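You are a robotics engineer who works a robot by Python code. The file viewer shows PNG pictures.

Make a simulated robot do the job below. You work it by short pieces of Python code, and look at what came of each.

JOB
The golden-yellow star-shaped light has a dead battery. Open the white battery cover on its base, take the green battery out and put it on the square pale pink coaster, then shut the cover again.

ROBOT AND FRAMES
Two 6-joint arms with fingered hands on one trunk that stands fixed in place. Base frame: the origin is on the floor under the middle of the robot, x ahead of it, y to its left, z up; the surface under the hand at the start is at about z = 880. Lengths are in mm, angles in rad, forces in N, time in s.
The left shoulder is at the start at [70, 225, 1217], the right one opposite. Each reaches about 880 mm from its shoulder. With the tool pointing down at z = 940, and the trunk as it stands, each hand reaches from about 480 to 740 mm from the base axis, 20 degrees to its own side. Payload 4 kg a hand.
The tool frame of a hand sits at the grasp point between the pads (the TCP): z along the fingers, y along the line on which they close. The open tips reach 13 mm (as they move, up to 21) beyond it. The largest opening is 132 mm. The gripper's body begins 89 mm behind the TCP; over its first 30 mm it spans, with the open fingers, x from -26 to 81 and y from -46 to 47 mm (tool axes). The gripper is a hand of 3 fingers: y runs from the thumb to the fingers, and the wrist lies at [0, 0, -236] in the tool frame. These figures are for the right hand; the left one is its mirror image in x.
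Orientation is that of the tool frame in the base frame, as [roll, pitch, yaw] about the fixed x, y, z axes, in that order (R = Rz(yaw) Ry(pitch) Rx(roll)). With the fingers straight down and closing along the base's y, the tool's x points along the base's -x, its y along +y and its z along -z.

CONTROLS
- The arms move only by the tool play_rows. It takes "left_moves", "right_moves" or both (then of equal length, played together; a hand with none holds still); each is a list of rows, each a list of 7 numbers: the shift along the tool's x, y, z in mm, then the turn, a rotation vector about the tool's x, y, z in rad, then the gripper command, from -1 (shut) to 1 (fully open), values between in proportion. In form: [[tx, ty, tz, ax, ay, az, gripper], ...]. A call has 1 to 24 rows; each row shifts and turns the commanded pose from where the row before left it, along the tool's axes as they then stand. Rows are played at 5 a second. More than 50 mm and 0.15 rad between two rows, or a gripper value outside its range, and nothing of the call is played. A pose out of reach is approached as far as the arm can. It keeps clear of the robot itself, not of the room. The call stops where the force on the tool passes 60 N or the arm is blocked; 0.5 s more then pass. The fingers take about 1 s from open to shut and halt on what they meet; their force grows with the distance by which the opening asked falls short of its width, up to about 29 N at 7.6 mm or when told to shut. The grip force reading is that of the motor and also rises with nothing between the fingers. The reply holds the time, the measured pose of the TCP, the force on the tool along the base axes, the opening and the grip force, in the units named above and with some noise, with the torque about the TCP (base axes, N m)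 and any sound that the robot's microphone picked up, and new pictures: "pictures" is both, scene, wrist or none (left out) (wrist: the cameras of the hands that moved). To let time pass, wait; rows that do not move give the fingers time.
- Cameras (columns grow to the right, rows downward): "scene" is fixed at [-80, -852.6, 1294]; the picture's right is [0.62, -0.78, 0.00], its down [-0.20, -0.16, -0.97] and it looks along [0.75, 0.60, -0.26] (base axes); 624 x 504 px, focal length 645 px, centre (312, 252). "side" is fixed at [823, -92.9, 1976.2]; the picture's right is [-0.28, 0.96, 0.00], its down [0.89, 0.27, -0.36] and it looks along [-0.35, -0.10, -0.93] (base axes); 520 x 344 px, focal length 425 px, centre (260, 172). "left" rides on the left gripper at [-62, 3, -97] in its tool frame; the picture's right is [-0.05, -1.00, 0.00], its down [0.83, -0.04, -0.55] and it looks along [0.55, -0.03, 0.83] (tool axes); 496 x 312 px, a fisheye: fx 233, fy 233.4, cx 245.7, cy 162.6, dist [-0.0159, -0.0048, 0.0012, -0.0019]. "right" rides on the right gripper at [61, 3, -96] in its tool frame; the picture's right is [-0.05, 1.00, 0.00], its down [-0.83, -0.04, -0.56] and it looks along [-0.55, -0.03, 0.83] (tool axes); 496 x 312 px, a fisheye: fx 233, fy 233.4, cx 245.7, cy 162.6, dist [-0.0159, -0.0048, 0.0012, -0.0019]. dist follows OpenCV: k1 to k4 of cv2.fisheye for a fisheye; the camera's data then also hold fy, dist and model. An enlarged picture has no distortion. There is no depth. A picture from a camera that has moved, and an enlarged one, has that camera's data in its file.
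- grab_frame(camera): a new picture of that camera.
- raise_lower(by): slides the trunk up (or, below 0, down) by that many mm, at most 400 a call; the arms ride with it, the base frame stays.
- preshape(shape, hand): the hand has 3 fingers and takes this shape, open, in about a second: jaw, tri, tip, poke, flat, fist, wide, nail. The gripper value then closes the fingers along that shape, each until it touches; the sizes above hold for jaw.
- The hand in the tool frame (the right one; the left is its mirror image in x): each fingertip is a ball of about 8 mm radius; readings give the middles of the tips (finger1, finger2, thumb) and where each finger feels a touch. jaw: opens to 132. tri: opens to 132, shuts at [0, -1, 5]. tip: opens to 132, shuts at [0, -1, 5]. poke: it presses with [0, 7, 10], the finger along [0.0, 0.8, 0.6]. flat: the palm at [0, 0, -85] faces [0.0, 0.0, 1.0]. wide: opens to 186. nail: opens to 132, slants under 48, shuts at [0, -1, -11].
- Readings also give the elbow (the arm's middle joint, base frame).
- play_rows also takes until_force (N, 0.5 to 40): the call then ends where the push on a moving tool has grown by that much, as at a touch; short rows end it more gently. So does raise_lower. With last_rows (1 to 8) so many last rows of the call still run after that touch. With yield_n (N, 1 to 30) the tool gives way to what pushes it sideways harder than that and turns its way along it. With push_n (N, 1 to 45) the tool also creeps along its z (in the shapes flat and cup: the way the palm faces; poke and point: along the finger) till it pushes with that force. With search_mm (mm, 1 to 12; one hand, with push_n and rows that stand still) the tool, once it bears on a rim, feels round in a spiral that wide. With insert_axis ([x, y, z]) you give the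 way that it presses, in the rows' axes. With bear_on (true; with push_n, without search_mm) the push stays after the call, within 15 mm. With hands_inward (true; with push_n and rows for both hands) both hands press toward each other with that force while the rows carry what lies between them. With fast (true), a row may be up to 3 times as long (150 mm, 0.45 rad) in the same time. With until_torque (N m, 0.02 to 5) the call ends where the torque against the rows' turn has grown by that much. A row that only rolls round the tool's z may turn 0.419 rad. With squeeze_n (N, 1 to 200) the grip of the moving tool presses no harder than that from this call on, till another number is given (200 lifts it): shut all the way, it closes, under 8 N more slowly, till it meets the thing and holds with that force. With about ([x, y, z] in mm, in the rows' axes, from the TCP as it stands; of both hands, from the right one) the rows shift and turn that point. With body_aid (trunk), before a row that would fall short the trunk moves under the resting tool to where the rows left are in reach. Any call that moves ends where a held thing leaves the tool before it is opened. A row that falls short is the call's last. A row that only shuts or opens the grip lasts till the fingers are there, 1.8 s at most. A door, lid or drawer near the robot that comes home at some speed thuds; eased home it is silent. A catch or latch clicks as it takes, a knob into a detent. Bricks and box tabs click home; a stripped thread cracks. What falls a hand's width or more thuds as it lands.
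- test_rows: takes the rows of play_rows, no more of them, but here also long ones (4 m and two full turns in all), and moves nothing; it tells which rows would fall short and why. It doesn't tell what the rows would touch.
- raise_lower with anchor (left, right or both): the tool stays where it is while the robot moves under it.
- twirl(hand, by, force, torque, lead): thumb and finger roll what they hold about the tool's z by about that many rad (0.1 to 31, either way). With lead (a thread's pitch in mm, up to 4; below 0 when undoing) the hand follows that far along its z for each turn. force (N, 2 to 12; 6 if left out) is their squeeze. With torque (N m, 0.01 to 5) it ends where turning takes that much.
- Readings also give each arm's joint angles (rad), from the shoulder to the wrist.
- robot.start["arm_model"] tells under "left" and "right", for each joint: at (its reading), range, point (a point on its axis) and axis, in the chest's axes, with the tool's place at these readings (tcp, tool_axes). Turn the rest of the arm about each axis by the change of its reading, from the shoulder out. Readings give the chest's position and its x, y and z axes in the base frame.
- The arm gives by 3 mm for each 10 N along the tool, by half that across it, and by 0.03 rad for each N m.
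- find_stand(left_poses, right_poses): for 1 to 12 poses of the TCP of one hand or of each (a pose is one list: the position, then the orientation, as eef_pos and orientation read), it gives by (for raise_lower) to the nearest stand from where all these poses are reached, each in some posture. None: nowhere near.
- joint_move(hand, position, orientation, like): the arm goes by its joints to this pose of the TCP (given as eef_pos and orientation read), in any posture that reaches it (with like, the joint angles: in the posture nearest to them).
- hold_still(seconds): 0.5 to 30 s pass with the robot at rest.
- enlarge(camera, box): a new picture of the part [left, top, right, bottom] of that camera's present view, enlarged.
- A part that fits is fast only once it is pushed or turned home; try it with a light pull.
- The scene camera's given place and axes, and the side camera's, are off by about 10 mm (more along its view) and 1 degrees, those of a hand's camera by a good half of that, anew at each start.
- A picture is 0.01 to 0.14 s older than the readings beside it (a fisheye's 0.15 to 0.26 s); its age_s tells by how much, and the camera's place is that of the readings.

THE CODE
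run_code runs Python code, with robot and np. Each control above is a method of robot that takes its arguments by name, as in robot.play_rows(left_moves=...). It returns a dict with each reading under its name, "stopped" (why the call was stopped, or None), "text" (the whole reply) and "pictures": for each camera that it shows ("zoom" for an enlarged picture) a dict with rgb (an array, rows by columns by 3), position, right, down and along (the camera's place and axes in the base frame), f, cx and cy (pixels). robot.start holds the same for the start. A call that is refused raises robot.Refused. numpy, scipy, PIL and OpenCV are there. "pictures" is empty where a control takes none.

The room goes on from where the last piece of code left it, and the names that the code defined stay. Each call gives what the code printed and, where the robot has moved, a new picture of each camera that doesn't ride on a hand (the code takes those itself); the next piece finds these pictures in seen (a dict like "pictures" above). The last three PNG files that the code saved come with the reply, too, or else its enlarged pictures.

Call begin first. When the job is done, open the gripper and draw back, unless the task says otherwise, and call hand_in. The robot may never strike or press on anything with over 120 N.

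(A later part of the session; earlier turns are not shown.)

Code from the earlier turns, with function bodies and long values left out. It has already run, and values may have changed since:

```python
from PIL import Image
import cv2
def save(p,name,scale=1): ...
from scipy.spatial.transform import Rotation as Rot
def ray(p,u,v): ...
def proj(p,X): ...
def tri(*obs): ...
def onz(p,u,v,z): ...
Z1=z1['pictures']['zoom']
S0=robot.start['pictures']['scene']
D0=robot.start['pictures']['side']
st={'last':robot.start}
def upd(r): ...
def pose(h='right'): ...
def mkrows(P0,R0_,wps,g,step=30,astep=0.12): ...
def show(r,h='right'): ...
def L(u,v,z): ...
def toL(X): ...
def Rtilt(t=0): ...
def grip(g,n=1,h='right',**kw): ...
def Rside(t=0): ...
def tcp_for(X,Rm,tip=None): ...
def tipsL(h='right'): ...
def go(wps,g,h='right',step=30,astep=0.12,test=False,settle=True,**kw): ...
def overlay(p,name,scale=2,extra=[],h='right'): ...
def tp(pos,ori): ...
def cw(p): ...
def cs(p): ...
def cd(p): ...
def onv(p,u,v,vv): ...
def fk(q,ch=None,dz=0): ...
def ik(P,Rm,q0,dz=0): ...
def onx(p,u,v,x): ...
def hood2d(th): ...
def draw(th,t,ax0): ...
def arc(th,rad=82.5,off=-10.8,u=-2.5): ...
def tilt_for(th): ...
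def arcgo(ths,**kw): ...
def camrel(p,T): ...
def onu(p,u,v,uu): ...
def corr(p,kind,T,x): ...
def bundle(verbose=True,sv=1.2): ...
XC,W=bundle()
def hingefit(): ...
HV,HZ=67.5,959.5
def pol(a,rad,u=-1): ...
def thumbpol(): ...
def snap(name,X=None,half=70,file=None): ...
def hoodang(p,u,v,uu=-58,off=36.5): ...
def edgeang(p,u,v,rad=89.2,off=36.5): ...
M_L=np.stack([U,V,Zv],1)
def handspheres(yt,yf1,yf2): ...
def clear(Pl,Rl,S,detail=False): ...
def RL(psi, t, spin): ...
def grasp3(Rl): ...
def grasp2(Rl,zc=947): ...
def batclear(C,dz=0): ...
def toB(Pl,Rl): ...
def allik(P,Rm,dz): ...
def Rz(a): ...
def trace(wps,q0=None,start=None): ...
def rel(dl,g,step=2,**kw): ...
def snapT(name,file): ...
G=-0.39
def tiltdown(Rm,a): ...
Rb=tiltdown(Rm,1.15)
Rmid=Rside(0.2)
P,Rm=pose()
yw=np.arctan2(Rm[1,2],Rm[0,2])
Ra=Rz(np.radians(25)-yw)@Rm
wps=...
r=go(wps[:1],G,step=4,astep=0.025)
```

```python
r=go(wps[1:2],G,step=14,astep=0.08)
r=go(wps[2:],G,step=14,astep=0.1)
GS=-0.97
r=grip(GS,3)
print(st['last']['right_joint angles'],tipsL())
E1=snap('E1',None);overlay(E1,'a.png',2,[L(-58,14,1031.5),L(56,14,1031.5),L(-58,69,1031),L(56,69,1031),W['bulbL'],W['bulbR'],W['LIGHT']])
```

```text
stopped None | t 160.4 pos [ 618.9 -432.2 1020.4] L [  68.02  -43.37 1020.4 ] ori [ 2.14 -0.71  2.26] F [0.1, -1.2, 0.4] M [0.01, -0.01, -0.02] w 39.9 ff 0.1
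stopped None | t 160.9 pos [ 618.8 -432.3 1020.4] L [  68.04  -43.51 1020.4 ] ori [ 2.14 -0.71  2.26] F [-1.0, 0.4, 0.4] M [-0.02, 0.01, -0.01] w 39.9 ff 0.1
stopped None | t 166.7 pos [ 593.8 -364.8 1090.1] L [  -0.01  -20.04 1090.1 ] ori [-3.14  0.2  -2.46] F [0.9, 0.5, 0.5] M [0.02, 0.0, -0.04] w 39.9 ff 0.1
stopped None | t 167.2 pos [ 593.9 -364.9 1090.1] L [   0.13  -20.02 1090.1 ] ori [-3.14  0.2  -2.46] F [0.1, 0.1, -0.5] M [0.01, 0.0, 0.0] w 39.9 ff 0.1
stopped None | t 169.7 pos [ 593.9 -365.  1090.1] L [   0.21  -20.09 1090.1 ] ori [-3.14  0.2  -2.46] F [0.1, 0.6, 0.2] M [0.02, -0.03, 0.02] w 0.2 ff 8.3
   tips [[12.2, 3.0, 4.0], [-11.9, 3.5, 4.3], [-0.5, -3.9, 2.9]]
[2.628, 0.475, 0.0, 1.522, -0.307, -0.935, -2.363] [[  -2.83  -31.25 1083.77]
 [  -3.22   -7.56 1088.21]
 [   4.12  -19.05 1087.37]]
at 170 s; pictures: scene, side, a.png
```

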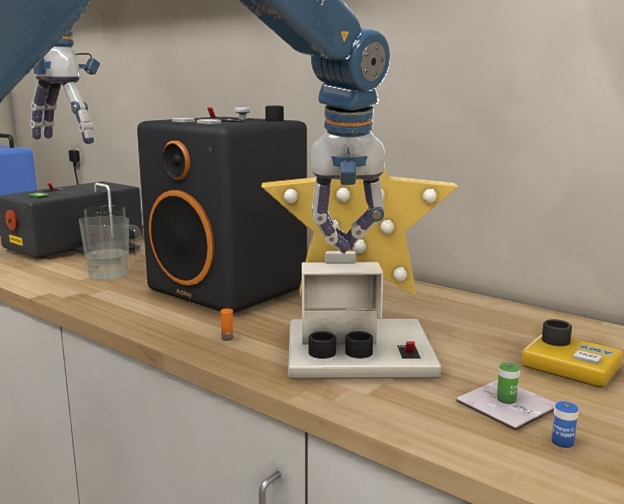

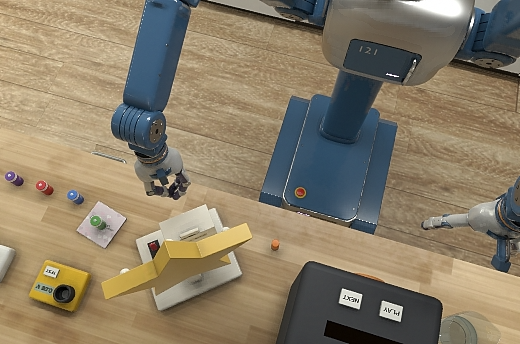

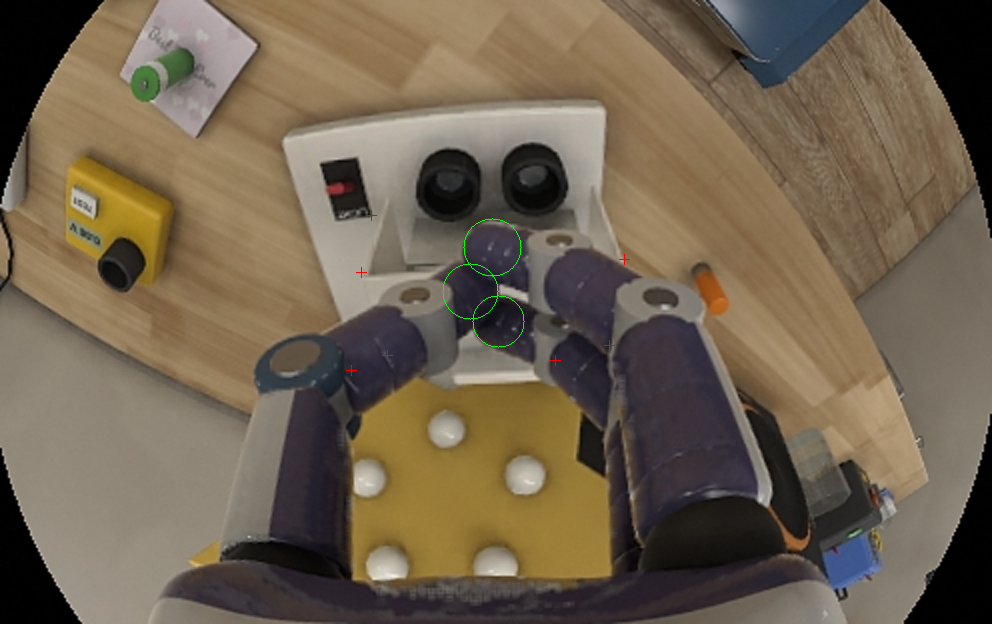

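```python
Rc2=Rtilt(0.2)
def hoodpt(th,a,b,u=-1):
    t=np.radians(th);return L(u,HV+a*np.cos(t)+b*np.sin(t),HZ-a*np.sin(t)+b*np.cos(t))
F2=np.array([-12,0,4.3]);F1=np.array([12,0,4.2])
r=go([(tcp_for(L(-1,29,1055),Rc2,F2),Rc2)],GS,step=10)
r=go([(tcp_for(hoodpt(th,-80,-38),Rc2,F2),Rc2) for th in np.arange(90,53,-3)],GS,step=5,until_force=4)
print(tipsL())
P,Rm=pose()
r=go([(P+M_L@np.array([0,-8,22]),Rc2),(tcp_for(L(-1,-15,1060),Rc2,F1),Rc2)],GS,step=8)
Zh=cs(robot.enlarge(camera='scene',box=[260,240,460,400])['pictures']['zoom']);save(Zh,'c.png',1.5)
```

```text
stopped None | t 171.3 pos [ 620.2 -341.1 1055.6] L [  -1.59   15.4  1055.6 ] ori [-3.14  0.2  -2.46] F [-0.6, 0.4, 0.0] M [0.01, 0.03, -0.03] w 0.2 ff 7.5
stopped None | t 171.8 pos [ 620.4 -341.1 1055.7] L [  -1.47   15.56 1055.7 ] ori [-3.14  0.2  -2.46] F [0.5, -0.5, 0.5] M [-0.02, -0.01, -0.01] w 0.2 ff 8.5
stopped stopped in row 4 (right hand): the force on the tool changed by as much as was asked; the commanded pose now lies on the row's line, as far along as the tool got | t 173.1 pos [ 621.2 -339.8 1044.6] L [  -1.96   17.   1044.6 ] ori [ 3.14  0.19 -2.45] F [0.0, -0.5, -0.4] M [0.01, -0.02, 0.01] w 0.2 ff 7.8
   >> ["stopped in row 4 (right hand): the force on the tool changed by as much as was asked; the commanded pose now lies on the row's line, as far along as the tool got"]
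stopped None | t 173.6 pos [ 621.2 -339.9 1044.5] L [  -1.89   16.94 1044.5 ] ori [ 3.14  0.2  -2.45] F [-0.2, 0.2, 0.6] M [0.02, -0.02, 0.02] w 0.2 ff 7.9
[[  -3.36    6.55 1037.75]
 [  -5.42   29.44 1042.6 ]
 [   2.01   18.   1041.75]]
stopped None | t 175.1 pos [ 604.9 -352.8 1066.8] L [  -2.25   -3.85 1066.8 ] ori [ 3.14  0.2  -2.45] F [0.4, 0.3, -0.1] M [0.0, 0.01, 0.02] w 0.2 ff 7.8
stopped None | t 175.6 pos [ 604.9 -352.8 1066.7] L [  -2.25   -3.85 1066.7 ] ori [ 3.14  0.2  -2.45] F [-0.4, 0.1, -0.2] M [0.0, 0.0, 0.03] w 0.2 ff 8.2
at 176 s; pictures: scene, side, c.png
```

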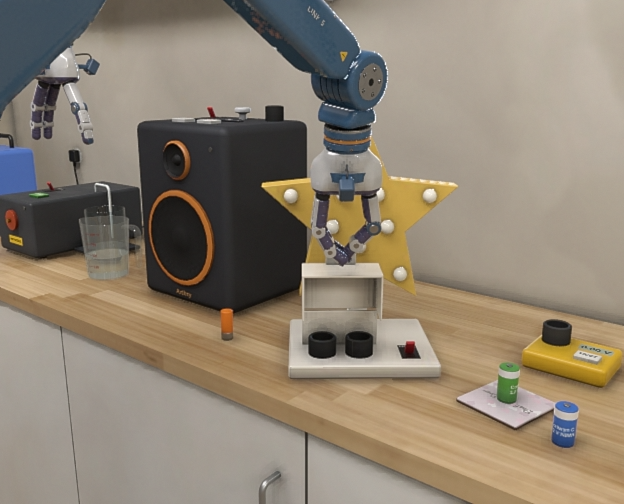

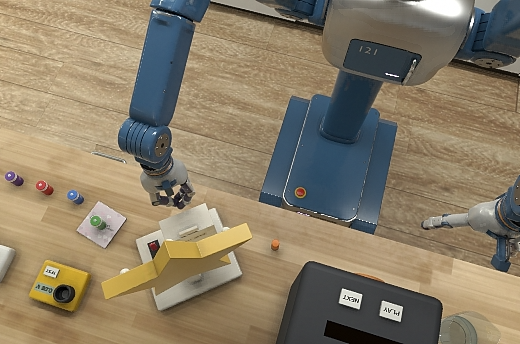

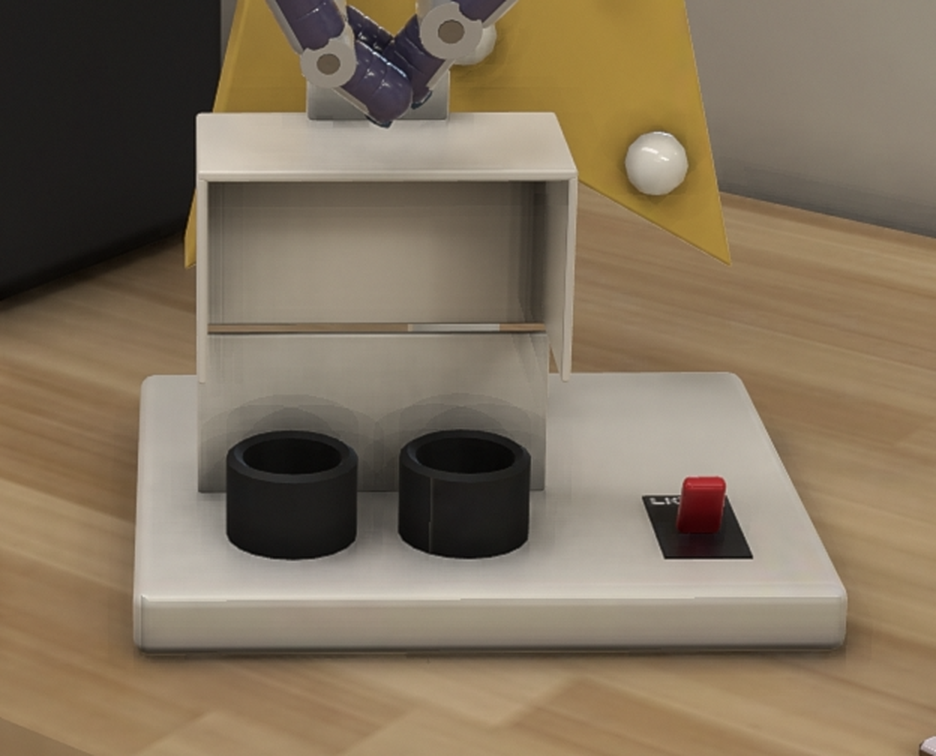

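```python
print('angle',edgeang(Zh,0,176/1.5))
r=go([(tcp_for(L(-1,26,1046),Rc2,F2),Rc2)],GS,step=6)
r=go([(tcp_for(hoodpt(th,-80.5,-38),Rc2,F2),Rc2) for th in np.arange(88,53,-1.5)],GS,step=2.5,until_force=6)
print(tipsL())
Zh=cs(robot.enlarge(camera='scene',box=[260,240,460,400])['pictures']['zoom']);save(Zh,'c.png',1.5)
```

```text
angle (np.float64(0.12284850516267909), np.float64(87.00000000000128))
stopped None | t 176.9 pos [ 621.  -343.9 1049.1] L [   1.08   14.25 1049.1 ] ori [ 3.14  0.2  -2.46] F [0.3, 0.2, -0.3] M [-0.01, 0.03, 0.01] w 0.2 ff 7.7
stopped None | t 177.4 pos [ 620.7 -343.9 1049.2] L [   0.89   14.01 1049.2 ] ori [ 3.14  0.21 -2.46] F [0.1, -0.3, -0.2] M [0.02, 0.03, -0.01] w 0.2 ff 8.1
stopped stopped in row 6 (right hand): the force on the tool changed by as much as was asked; the commanded pose now lies on the row's line, as far along as the tool got | t 179.0 pos [ 617.6 -342.8 1042. ] L [  -1.93   12.32 1042.  ] ori [ 3.14  0.2  -2.45] F [-2.3, -3.3, 5.1] M [-0.07, 0.01, -0.01] w 0.2 ff 6.6
    right_touch [[7.3, -0.6, 9.4], None, [3.4, -3.8, 7.6]]
   >> ["stopped in row 6 (right hand): the force on the tool changed by as much as was asked; the commanded pose now lies on the row's line, as far along as the tool got"]
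stopped None | t 179.5 pos [ 617.8 -342.8 1042.3] L [  -1.8    12.47 1042.3 ] ori [-3.14  0.2  -2.45] F [-2.9, -4.2, 5.9] M [-0.09, 0.03, 0.0] w 0.2 ff 8.3
    right_touch [[6.9, 0.2, 9.6], None, [3.0, -3.3, 8.8]]
[[  -4.57    2.53 1035.4 ]
 [  -4.73   25.31 1040.81]
 [   2.6    13.68 1038.37]]
at 179 s; pictures: scene, side, c.png
```

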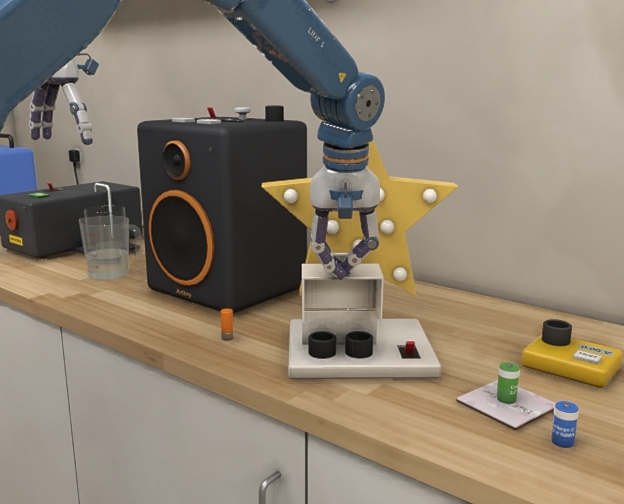

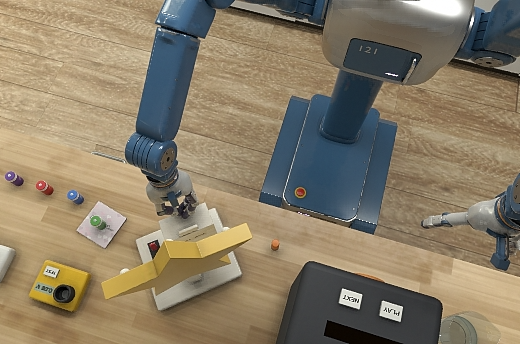

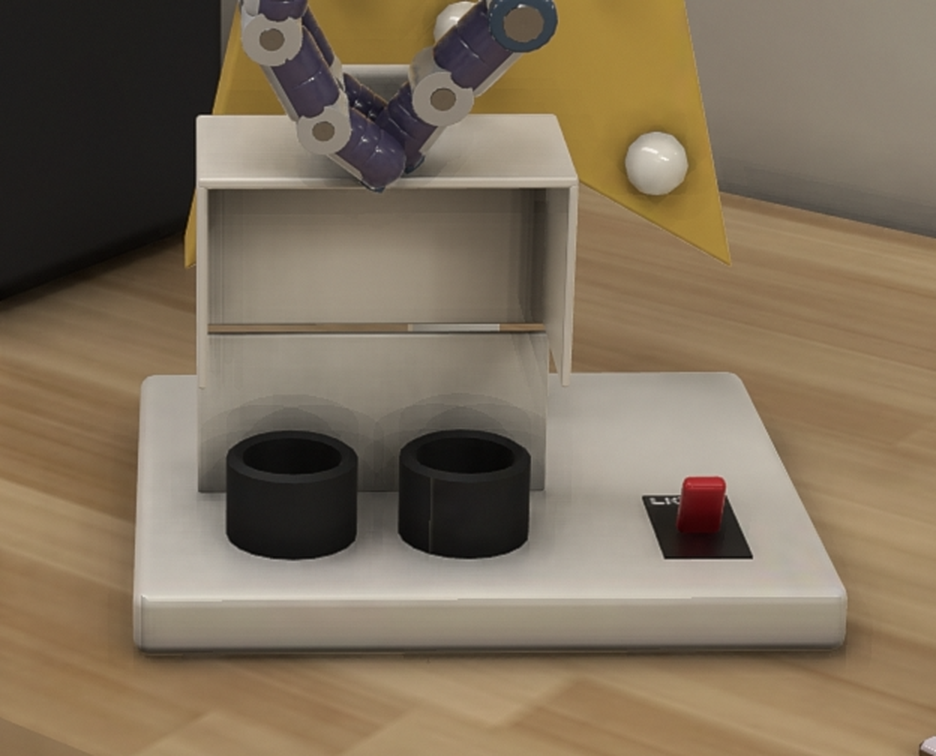

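```python
r=rel([-3,0,7],GS,step=2.5)
Rc0=Rtilt(0.0)
r=go([(tcp_for(pol(66,91.5),Rc0,F2),Rc0)],GS,step=3,astep=0.04,until_force=4)
print(tipsL())
r=go([(tcp_for(pol(a,90+(64-a)*0.06),Rc0,F2),Rc0) for a in np.arange(64,44,-1.5)],GS,step=3,until_force=5)
tl=tipsL();print(tl,np.hypot(tl[1,1]-HV,tl[1,2]-HZ))
Zh=cs(robot.enlarge(camera='scene',box=[260,240,460,400])['pictures']['zoom']);save(Zh,'c.png',1.5)
```

```text
stopped None | t 180.8 pos [ 617.3 -339.3 1047. ] L [  -4.82   14.3  1047.  ] ori [ 3.14  0.2  -2.46] F [0.5, -0.4, -0.4] M [0.0, 0.02, 0.0] w 0.2 ff 8.1
stopped None | t 181.3 pos [ 617.5 -339.3 1047.1] L [  -4.7    14.46 1047.1 ] ori [ 3.14  0.2  -2.46] F [-0.7, 0.0, -0.1] M [0.0, 0.01, 0.0] w 0.2 ff 8.4
stopped None | t 182.8 pos [ 623.6 -339.6 1048.6] L [  -0.6    18.98 1048.6 ] ori [-3.14  0.   -2.45] F [0.4, -0.7, -0.2] M [0.03, -0.02, 0.01] w 0.2 ff 7.7
stopped None | t 183.3 pos [ 623.4 -339.9 1048.9] L [  -0.49   18.64 1048.9 ] ori [-3.14  0.   -2.45] F [-0.8, 0.3, -1.0] M [0.02, 0.0, -0.04] w 0.2 ff 8.1
[[  -3.25    7.55 1044.04]
 [  -3.39   30.95 1044.93]
 [   3.93   19.06 1044.83]]
stopped None | t 186.8 pos [ 601.3 -357.2 1027.1] L [  -1.13   -9.42 1027.1 ] ori [ 3.13 -0.01 -2.45] F [0.0, 0.2, -0.1] M [0.02, 0.01, 0.04] w 0.2 ff 7.7
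stopped None | t 187.3 pos [ 601.2 -357.2 1026.9] L [  -1.19   -9.5  1026.9 ] ori [ 3.13 -0.01 -2.45] F [-0.7, 0.6, -0.5] M [-0.01, -0.01, 0.01] w 0.2 ff 8.1
[[  -3.97  -20.64 1022.19]
 [  -4.18    2.76 1022.85]
 [   3.18   -9.1  1022.77]] 90.57193360839277
at 187 s; pictures: scene, side, c.png
```

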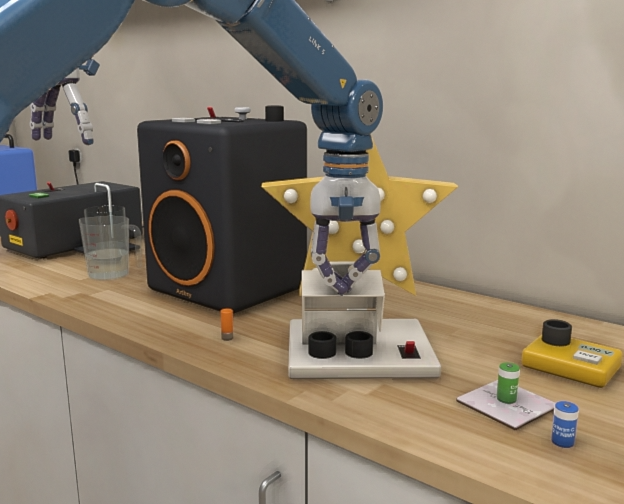

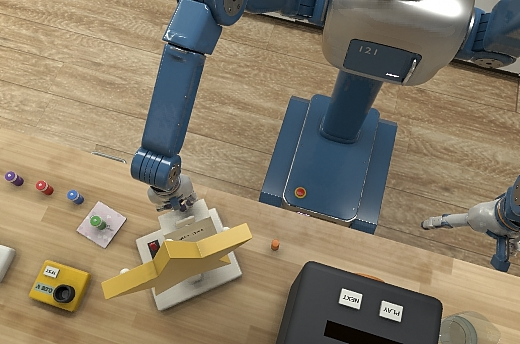

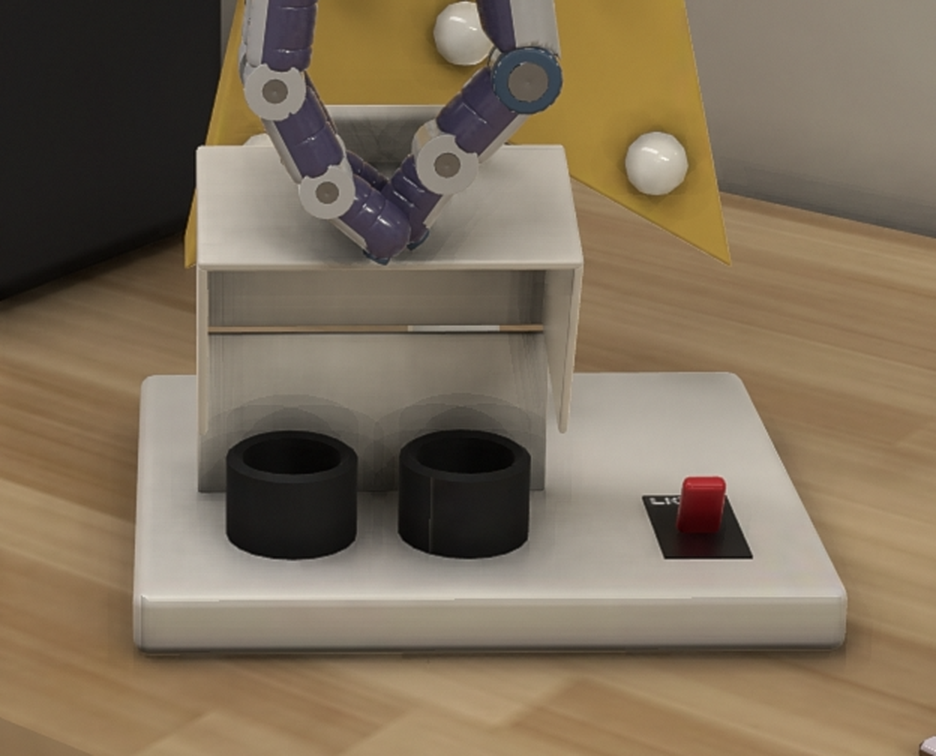

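```python
r=go([(tcp_for(pol(a,90.7+(44-a)*0.06),Rc0,F2),Rc0) for a in np.arange(43,29,-1.5)],GS,step=3,until_force=5)
print(tipsL())
Zh=cs(robot.enlarge(camera='scene',box=[260,240,460,400])['pictures']['zoom']);save(Zh,'b.png',1.5)
r=rel([0,-8,8],GS,step=4)
r=go([(tcp_for(L(-1,-18,1052),Rc2,F2),Rc2),(tcp_for(L(-1,10,1056),Rc2,F1),Rc2)],GS,step=8,astep=0.05)
Zi=cs(robot.enlarge(camera='scene',box=[260,240,460,400])['pictures']['zoom']);save(Zi,'c.png',1.5)
```

```text
stopped None | t 189.7 pos [ 589.1 -367.8 1007.9] L [  -0.67  -25.57 1007.9 ] ori [-3.14  0.01 -2.46] F [0.3, 0.6, 0.1] M [-0.01, -0.01, -0.02] w 0.2 ff 8.0
stopped None | t 190.2 pos [ 589.2 -367.8 1008. ] L [  -0.61  -25.5  1008.  ] ori [-3.14  0.01 -2.46] F [0.5, 0.4, 0.0] M [0.05, -0.02, 0.01] w 0.2 ff 8.2
[[  -3.43  -36.57 1003.14]
 [  -3.47  -13.17 1004.06]
 [   3.8   -25.09 1003.91]]
stopped None | t 191.1 pos [ 583.5 -371.3 1016.1] L [  -1.52  -32.12 1016.1 ] ori [-3.14  0.01 -2.46] F [-0.1, 0.2, -0.1] M [-0.03, -0.03, -0.01] w 0.2 ff 8.0
stopped None | t 191.6 pos [ 583.4 -371.3 1016.1] L [  -1.58  -32.2  1016.1 ] ori [-3.14  0.01 -2.46] F [-0.8, -0.7, 0.2] M [0.01, 0.02, -0.01] w 0.2 ff 7.8
stopped None | t 194.5 pos [ 625.2 -337.6 1064.2] L [  -1.13   21.49 1064.2 ] ori [ 3.14  0.2  -2.45] F [0.7, -0.1, 0.2] M [0.02, -0.02, -0.01] w 0.2 ff 7.7
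stopped None | t 195.0 pos [ 624.7 -337.7 1064. ] L [  -1.37   21.04 1064.  ] ori [ 3.14  0.2  -2.45] F [-0.7, 0.3, -0.3] M [0.01, -0.02, 0.01] w 0.2 ff 8.1
at 195 s; pictures: scene, side, b.png, c.png
```

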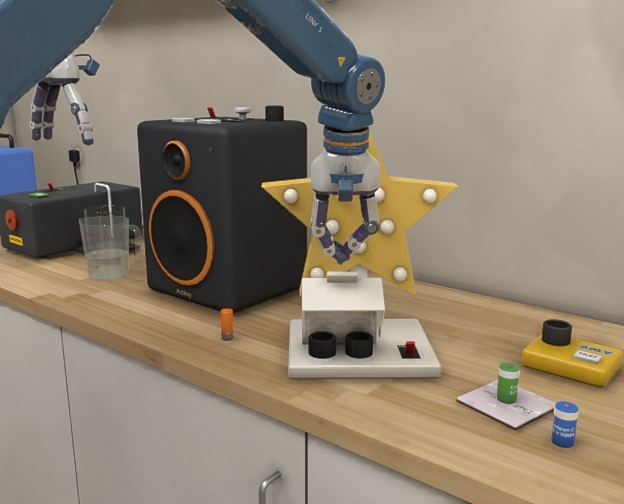

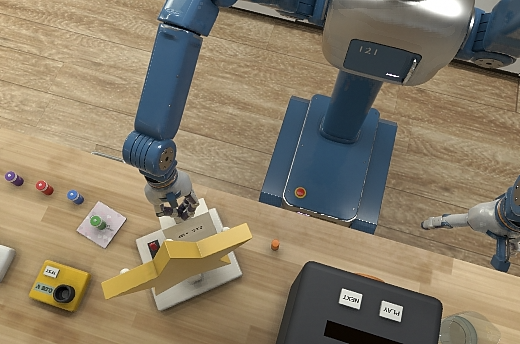

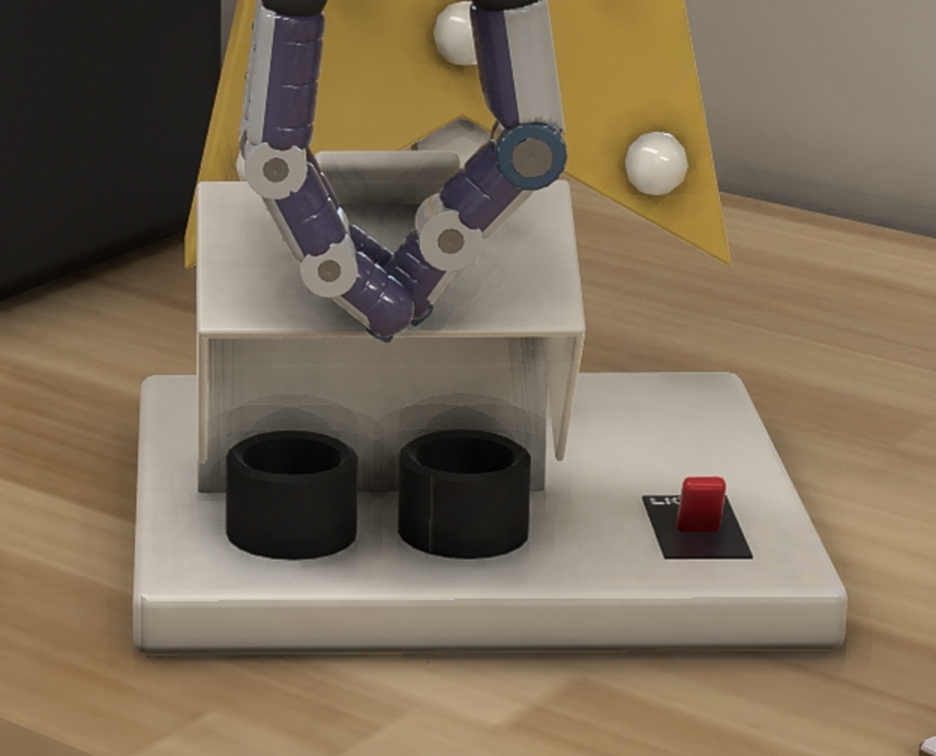

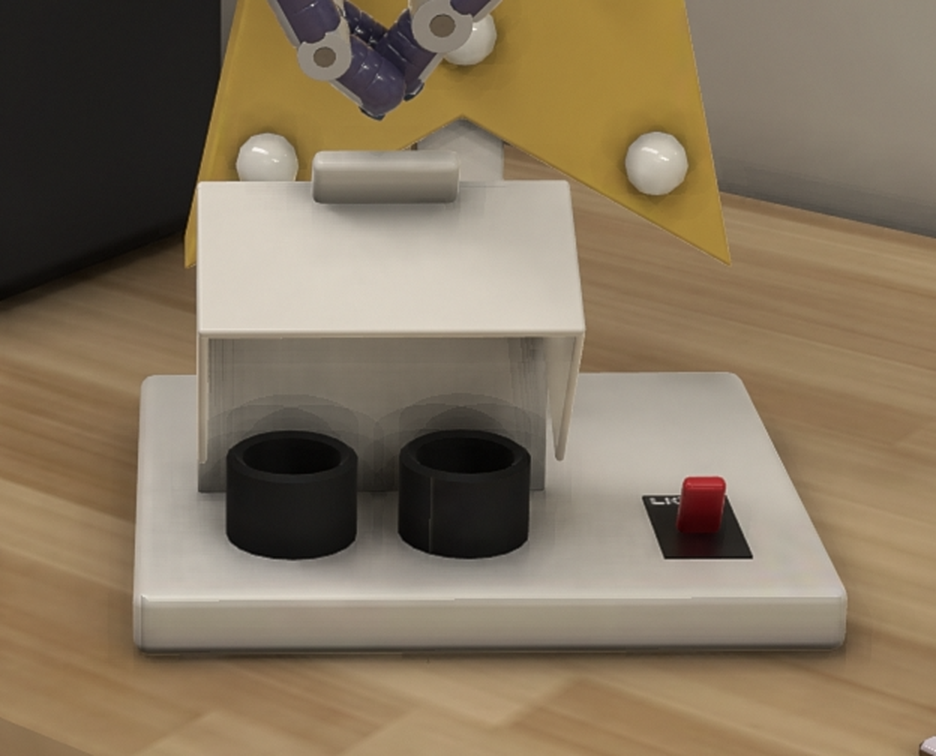

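```python
print('angle',edgeang(Zi,0,331/1.5))
r=go([(tcp_for(L(-1,42,1052),Rc2,F1),Rc2),(tcp_for(pol(72,66),Rc2,F1),Rc2)],GS,step=5,until_force=4)
print(tipsL())
r=go([(tcp_for(pol(a,66),Rc2,F1),Rc2) for a in np.arange(70,15,-2.4)],GS,step=4,until_force=5)
print(tipsL())
Zi=cs(robot.enlarge(camera='scene',box=[270,280,460,400])['pictures']['zoom']);save(Zi,'c.png',1.5)
```

```text
angle (np.float64(0.17255596679675023), np.float64(56.000000000000846))
stopped None | t 198.1 pos [ 653.6 -315.3 1027.8] L [  -0.36   57.59 1027.8 ] ori [-3.13  0.2  -2.46] F [-0.5, 0.5, -0.2] M [0.01, -0.01, 0.02] w 0.2 ff 7.9
stopped None | t 198.6 pos [ 653.6 -315.3 1028. ] L [  -0.36   57.59 1028.  ] ori [-3.13  0.2  -2.46] F [0.7, 0.0, 0.9] M [0.02, -0.01, 0.02] w 0.2 ff 8.0
[[  -3.15   47.67 1021.08]
 [  -3.2    70.45 1026.49]
 [   4.07   58.78 1024.09]]
stopped None | t 203.6 pos [ 621.2 -340.4  985.8] L [ -1.5   16.62 985.8 ] ori [ 3.13  0.2  -2.46] F [0.1, -0.3, -0.6] M [-0.01, 0.01, -0.01] w 0.2 ff 7.5
stopped None | t 204.1 pos [ 621.1 -340.3  985.7] L [ -1.64  16.61 985.7 ] ori [ 3.13  0.2  -2.46] F [-0.6, 0.3, 0.5] M [0.03, 0.02, -0.01] w 0.2 ff 7.7
[[ -4.5    6.7  978.79]
 [ -4.54  29.46 984.27]
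 [  2.74  17.82 981.74]]
at 204 s; pictures: scene, side, c.png
```

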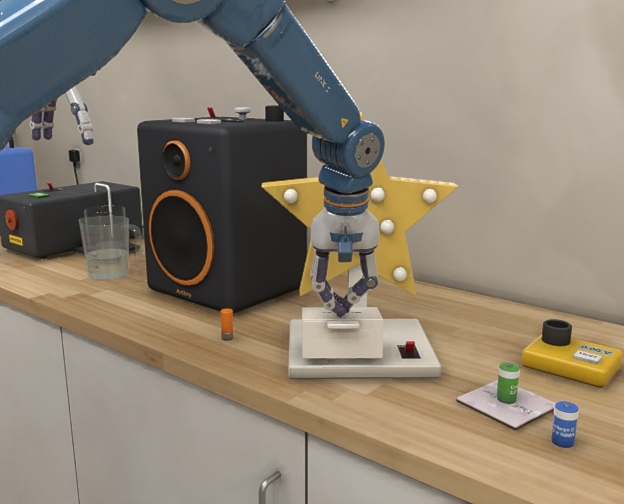

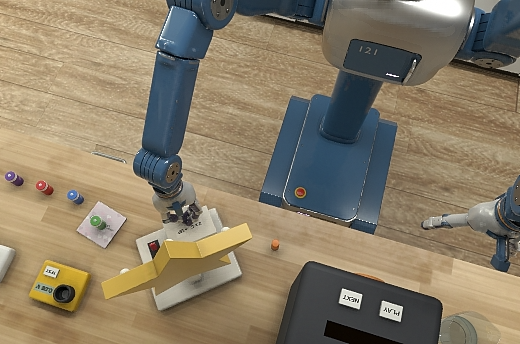

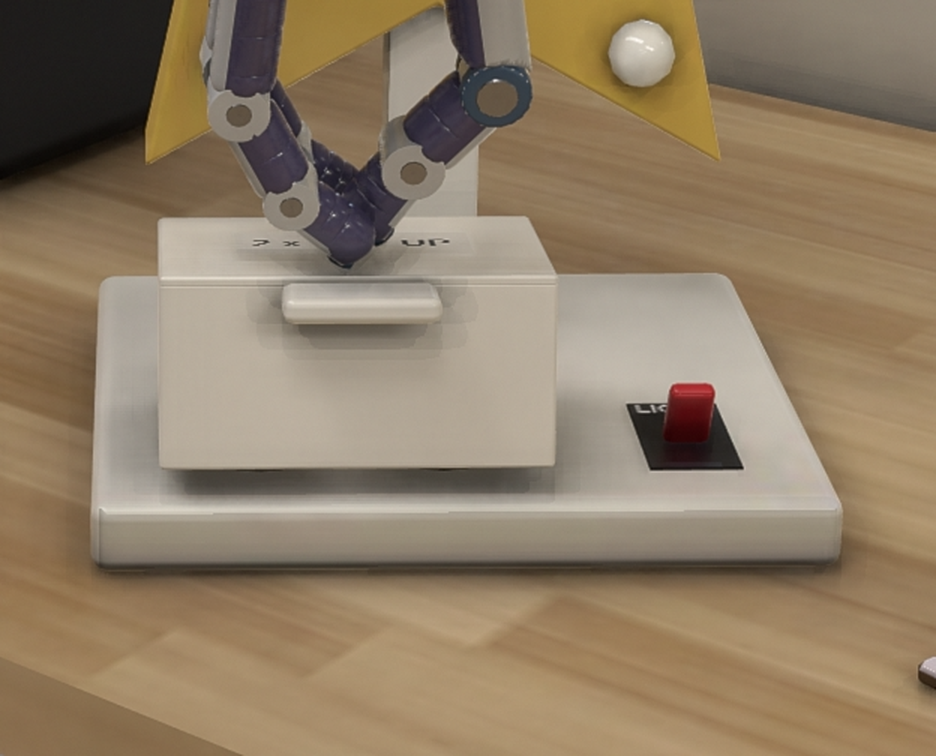

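```python
r=rel([0,-2,-13],GS,step=0.8,until_force=5)
print(tipsL())
r=rel([0,0,15],GS,step=3)
r=go([(L(0,-20,1060),Rc2)],GS,step=15)
Zj=robot.enlarge(camera='scene',box=[270,280,460,400])['pictures']['zoom']
im=np.vstack([Z1['rgb'][100:420],Zj['rgb'][100:420]]);Image.fromarray(im.astype('uint8')).resize((936,960),Image.LANCZOS).save('a.png')
```

```text
stopped stopped in row 15 (right hand): the force on the tool changed by as much as was asked; the commanded pose now lies on the row's line, as far along as the tool got | t 207.6 pos [ 618.7 -341.2  977.7] L [ -2.47  14.18 977.7 ] ori [ 3.13  0.2  -2.46] F [0.4, -0.3, 1.4] M [0.0, 0.0, 0.02] w 0.2 ff 8.1
    heard thud
   >> ['heard: thud', "stopped in row 15 (right hand): the force on the tool changed by as much as was asked; the commanded pose now lies on the row's line, as far along as the tool got"]
stopped None | t 208.1 pos [ 618.7 -343.   978.4] L [ -1.07  13.04 978.4 ] ori [ 3.13  0.2  -2.46] F [-0.4, 0.8, 0.6] M [-0.04, 0.05, 0.01] w 0.2 ff 8.0
[[ -3.23   2.48 971.15]
 [ -3.97  25.89 976.97]
 [  3.3   14.25 974.44]]
stopped None | t 209.4 pos [ 619.4 -341.6  993.7] L [ -1.71  14.47 993.7 ] ori [ 3.13  0.2  -2.46] F [0.2, -0.4, -0.8] M [0.0, -0.02, -0.01] w 0.2 ff 8.4
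stopped None | t 209.9 pos [ 618.9 -341.9  993.2] L [ -1.8   13.89 993.2 ] ori [ 3.13  0.2  -2.46] F [1.0, 0.0, 1.5] M [-0.02, 0.01, 0.04] w 0.2 ff 8.6
stopped None | t 211.5 pos [ 594.2 -364.6 1060.8] L [   0.09  -19.6  1060.8 ] ori [-3.14  0.2  -2.46] F [-1.4, 0.1, 0.3] M [0.0, 0.01, -0.03] w 0.2 ff 7.8
stopped None | t 212.0 pos [ 594.1 -364.9 1060.7] L [   0.26  -19.87 1060.7 ] ori [-3.14  0.2  -2.46] F [1.1, -0.1, 0.3] M [-0.01, -0.03, 0.01] w 0.2 ff 7.6
at 212 s; pictures: scene, side, a.png
```

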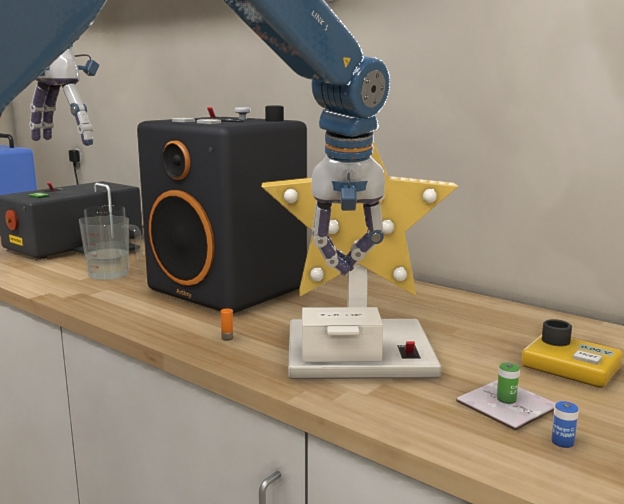

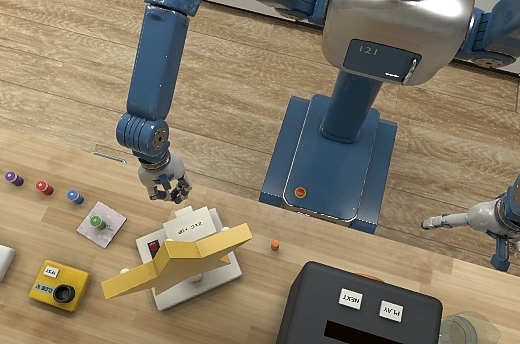

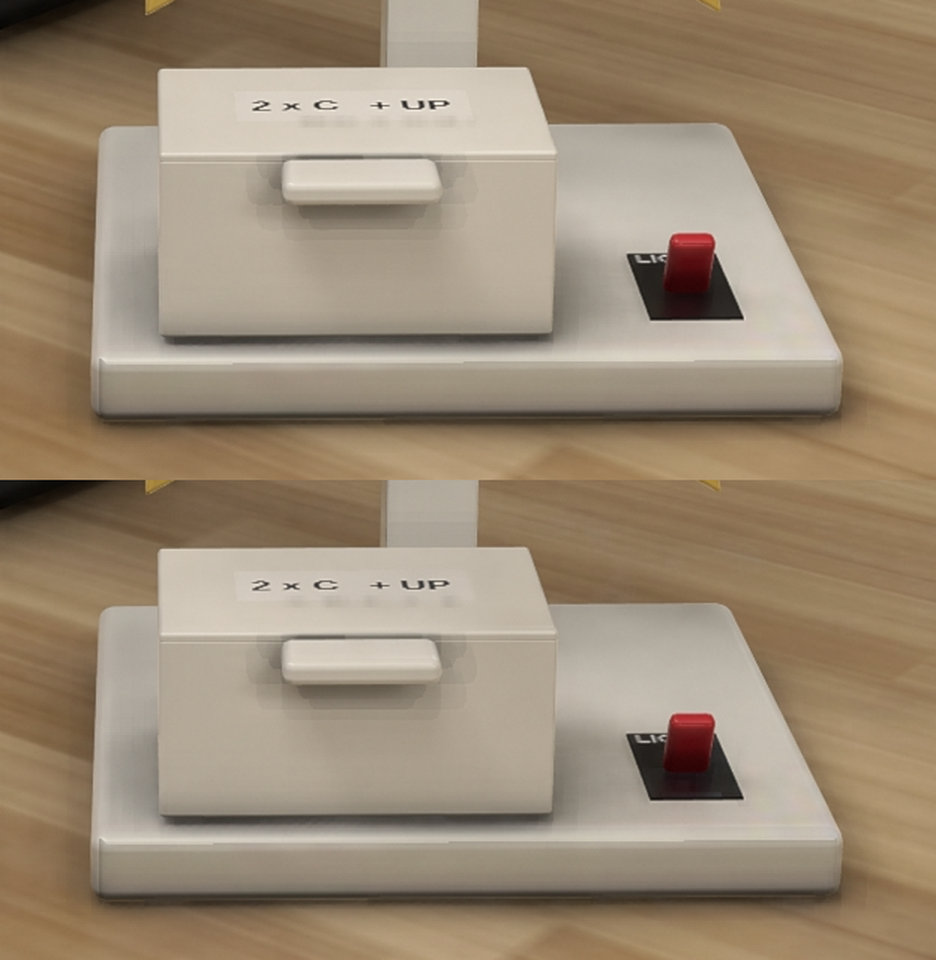

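```python
r=go([(L(0,-50,1150),Rtilt(0.0))],GS,step=20)
r=grip(1,3,squeeze_n=200)
r=go([(L(-20,-70,1230),Rtilt(0.0))],1,step=20)
r=upd(robot.hold_still(seconds=2))
S1=robot.grab_frame(camera='scene')['pictures']['scene'];D1=robot.grab_frame(camera='side')['pictures']['side']
Image.fromarray(np.vstack([np.hstack([S0['rgb'],S1['rgb']]),np.hstack([cv2.resize(np.asarray(D0['rgb']),(624,413)),cv2.resize(np.asarray(D1['rgb']),(624,413))])]).astype('uint8')).save('a.png')
save(robot.enlarge(camera='scene',box=[270,290,610,460])['pictures']['zoom'],'b.png',1.5)
```

```text
stopped None | t 213.5 pos [ 570.9 -384.4 1149.6] L [   0.62  -50.17 1149.6 ] ori [-3.14 -0.   -2.45] F [-0.4, 0.2, -0.1] M [0.01, 0.01, -0.05] w 0.2 ff 8.5
stopped None | t 214.0 pos [ 571.3 -384.7 1149.6] L [   1.11  -50.06 1149.6 ] ori [ 3.14 -0.   -2.45] F [0.0, -0.3, 0.2] M [0.01, -0.02, 0.0] w 0.2 ff 7.9
stopped None | t 215.5 pos [ 571.3 -384.8 1149.5] L [   1.19  -50.12 1149.5 ] ori [ 3.14 -0.   -2.45] F [-0.3, 0.0, -0.2] M [0.0, 0.01, 0.02] w 131.6 ff 0.1
   tips [[10.9, 73.6, 5.4], [-11.3, 73.5, 5.6], [-0.6, -74.8, 3.4]]
stopped None | t 217.1 pos [ 542.2 -380.7 1230.6] L [ -20.44  -70.02 1230.6 ] ori [ 3.14 -0.   -2.45] F [0.1, -0.2, 0.6] M [-0.02, 0.0, -0.01] w 131.6 ff 0.1
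stopped None | t 217.6 pos [ 541.9 -381.1 1230.2] L [ -20.32  -70.5  1230.2 ] ori [ 3.14 -0.   -2.45] F [-0.4, 0.6, 0.0] M [-0.02, 0.03, 0.02] w 131.6 ff 0.1
at 220 s; pictures: scene, side, a.png, b.png
```

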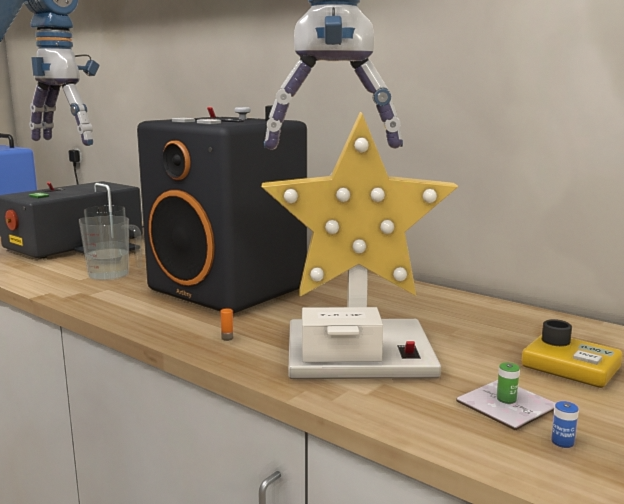

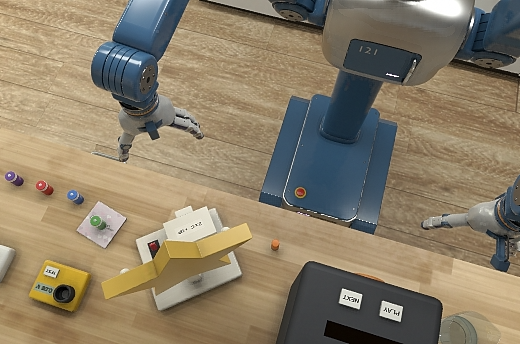

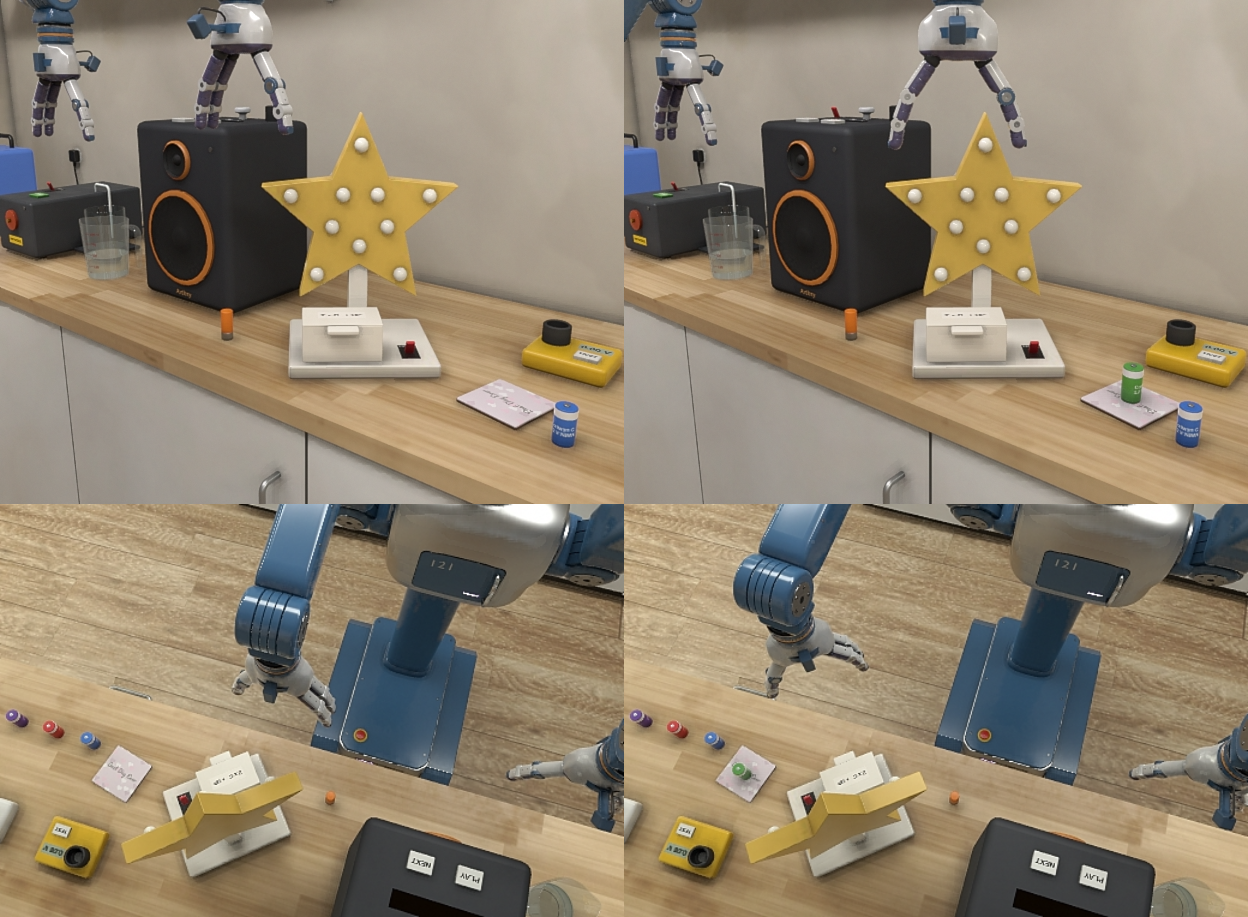

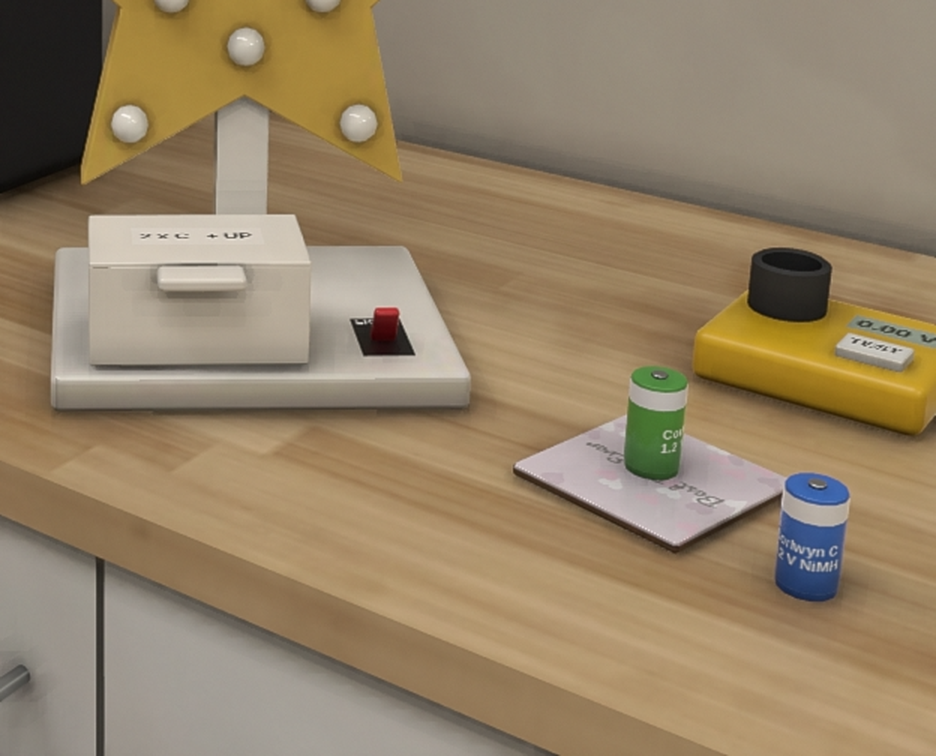

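Request:
hand_in()

```text
Handed in.
```

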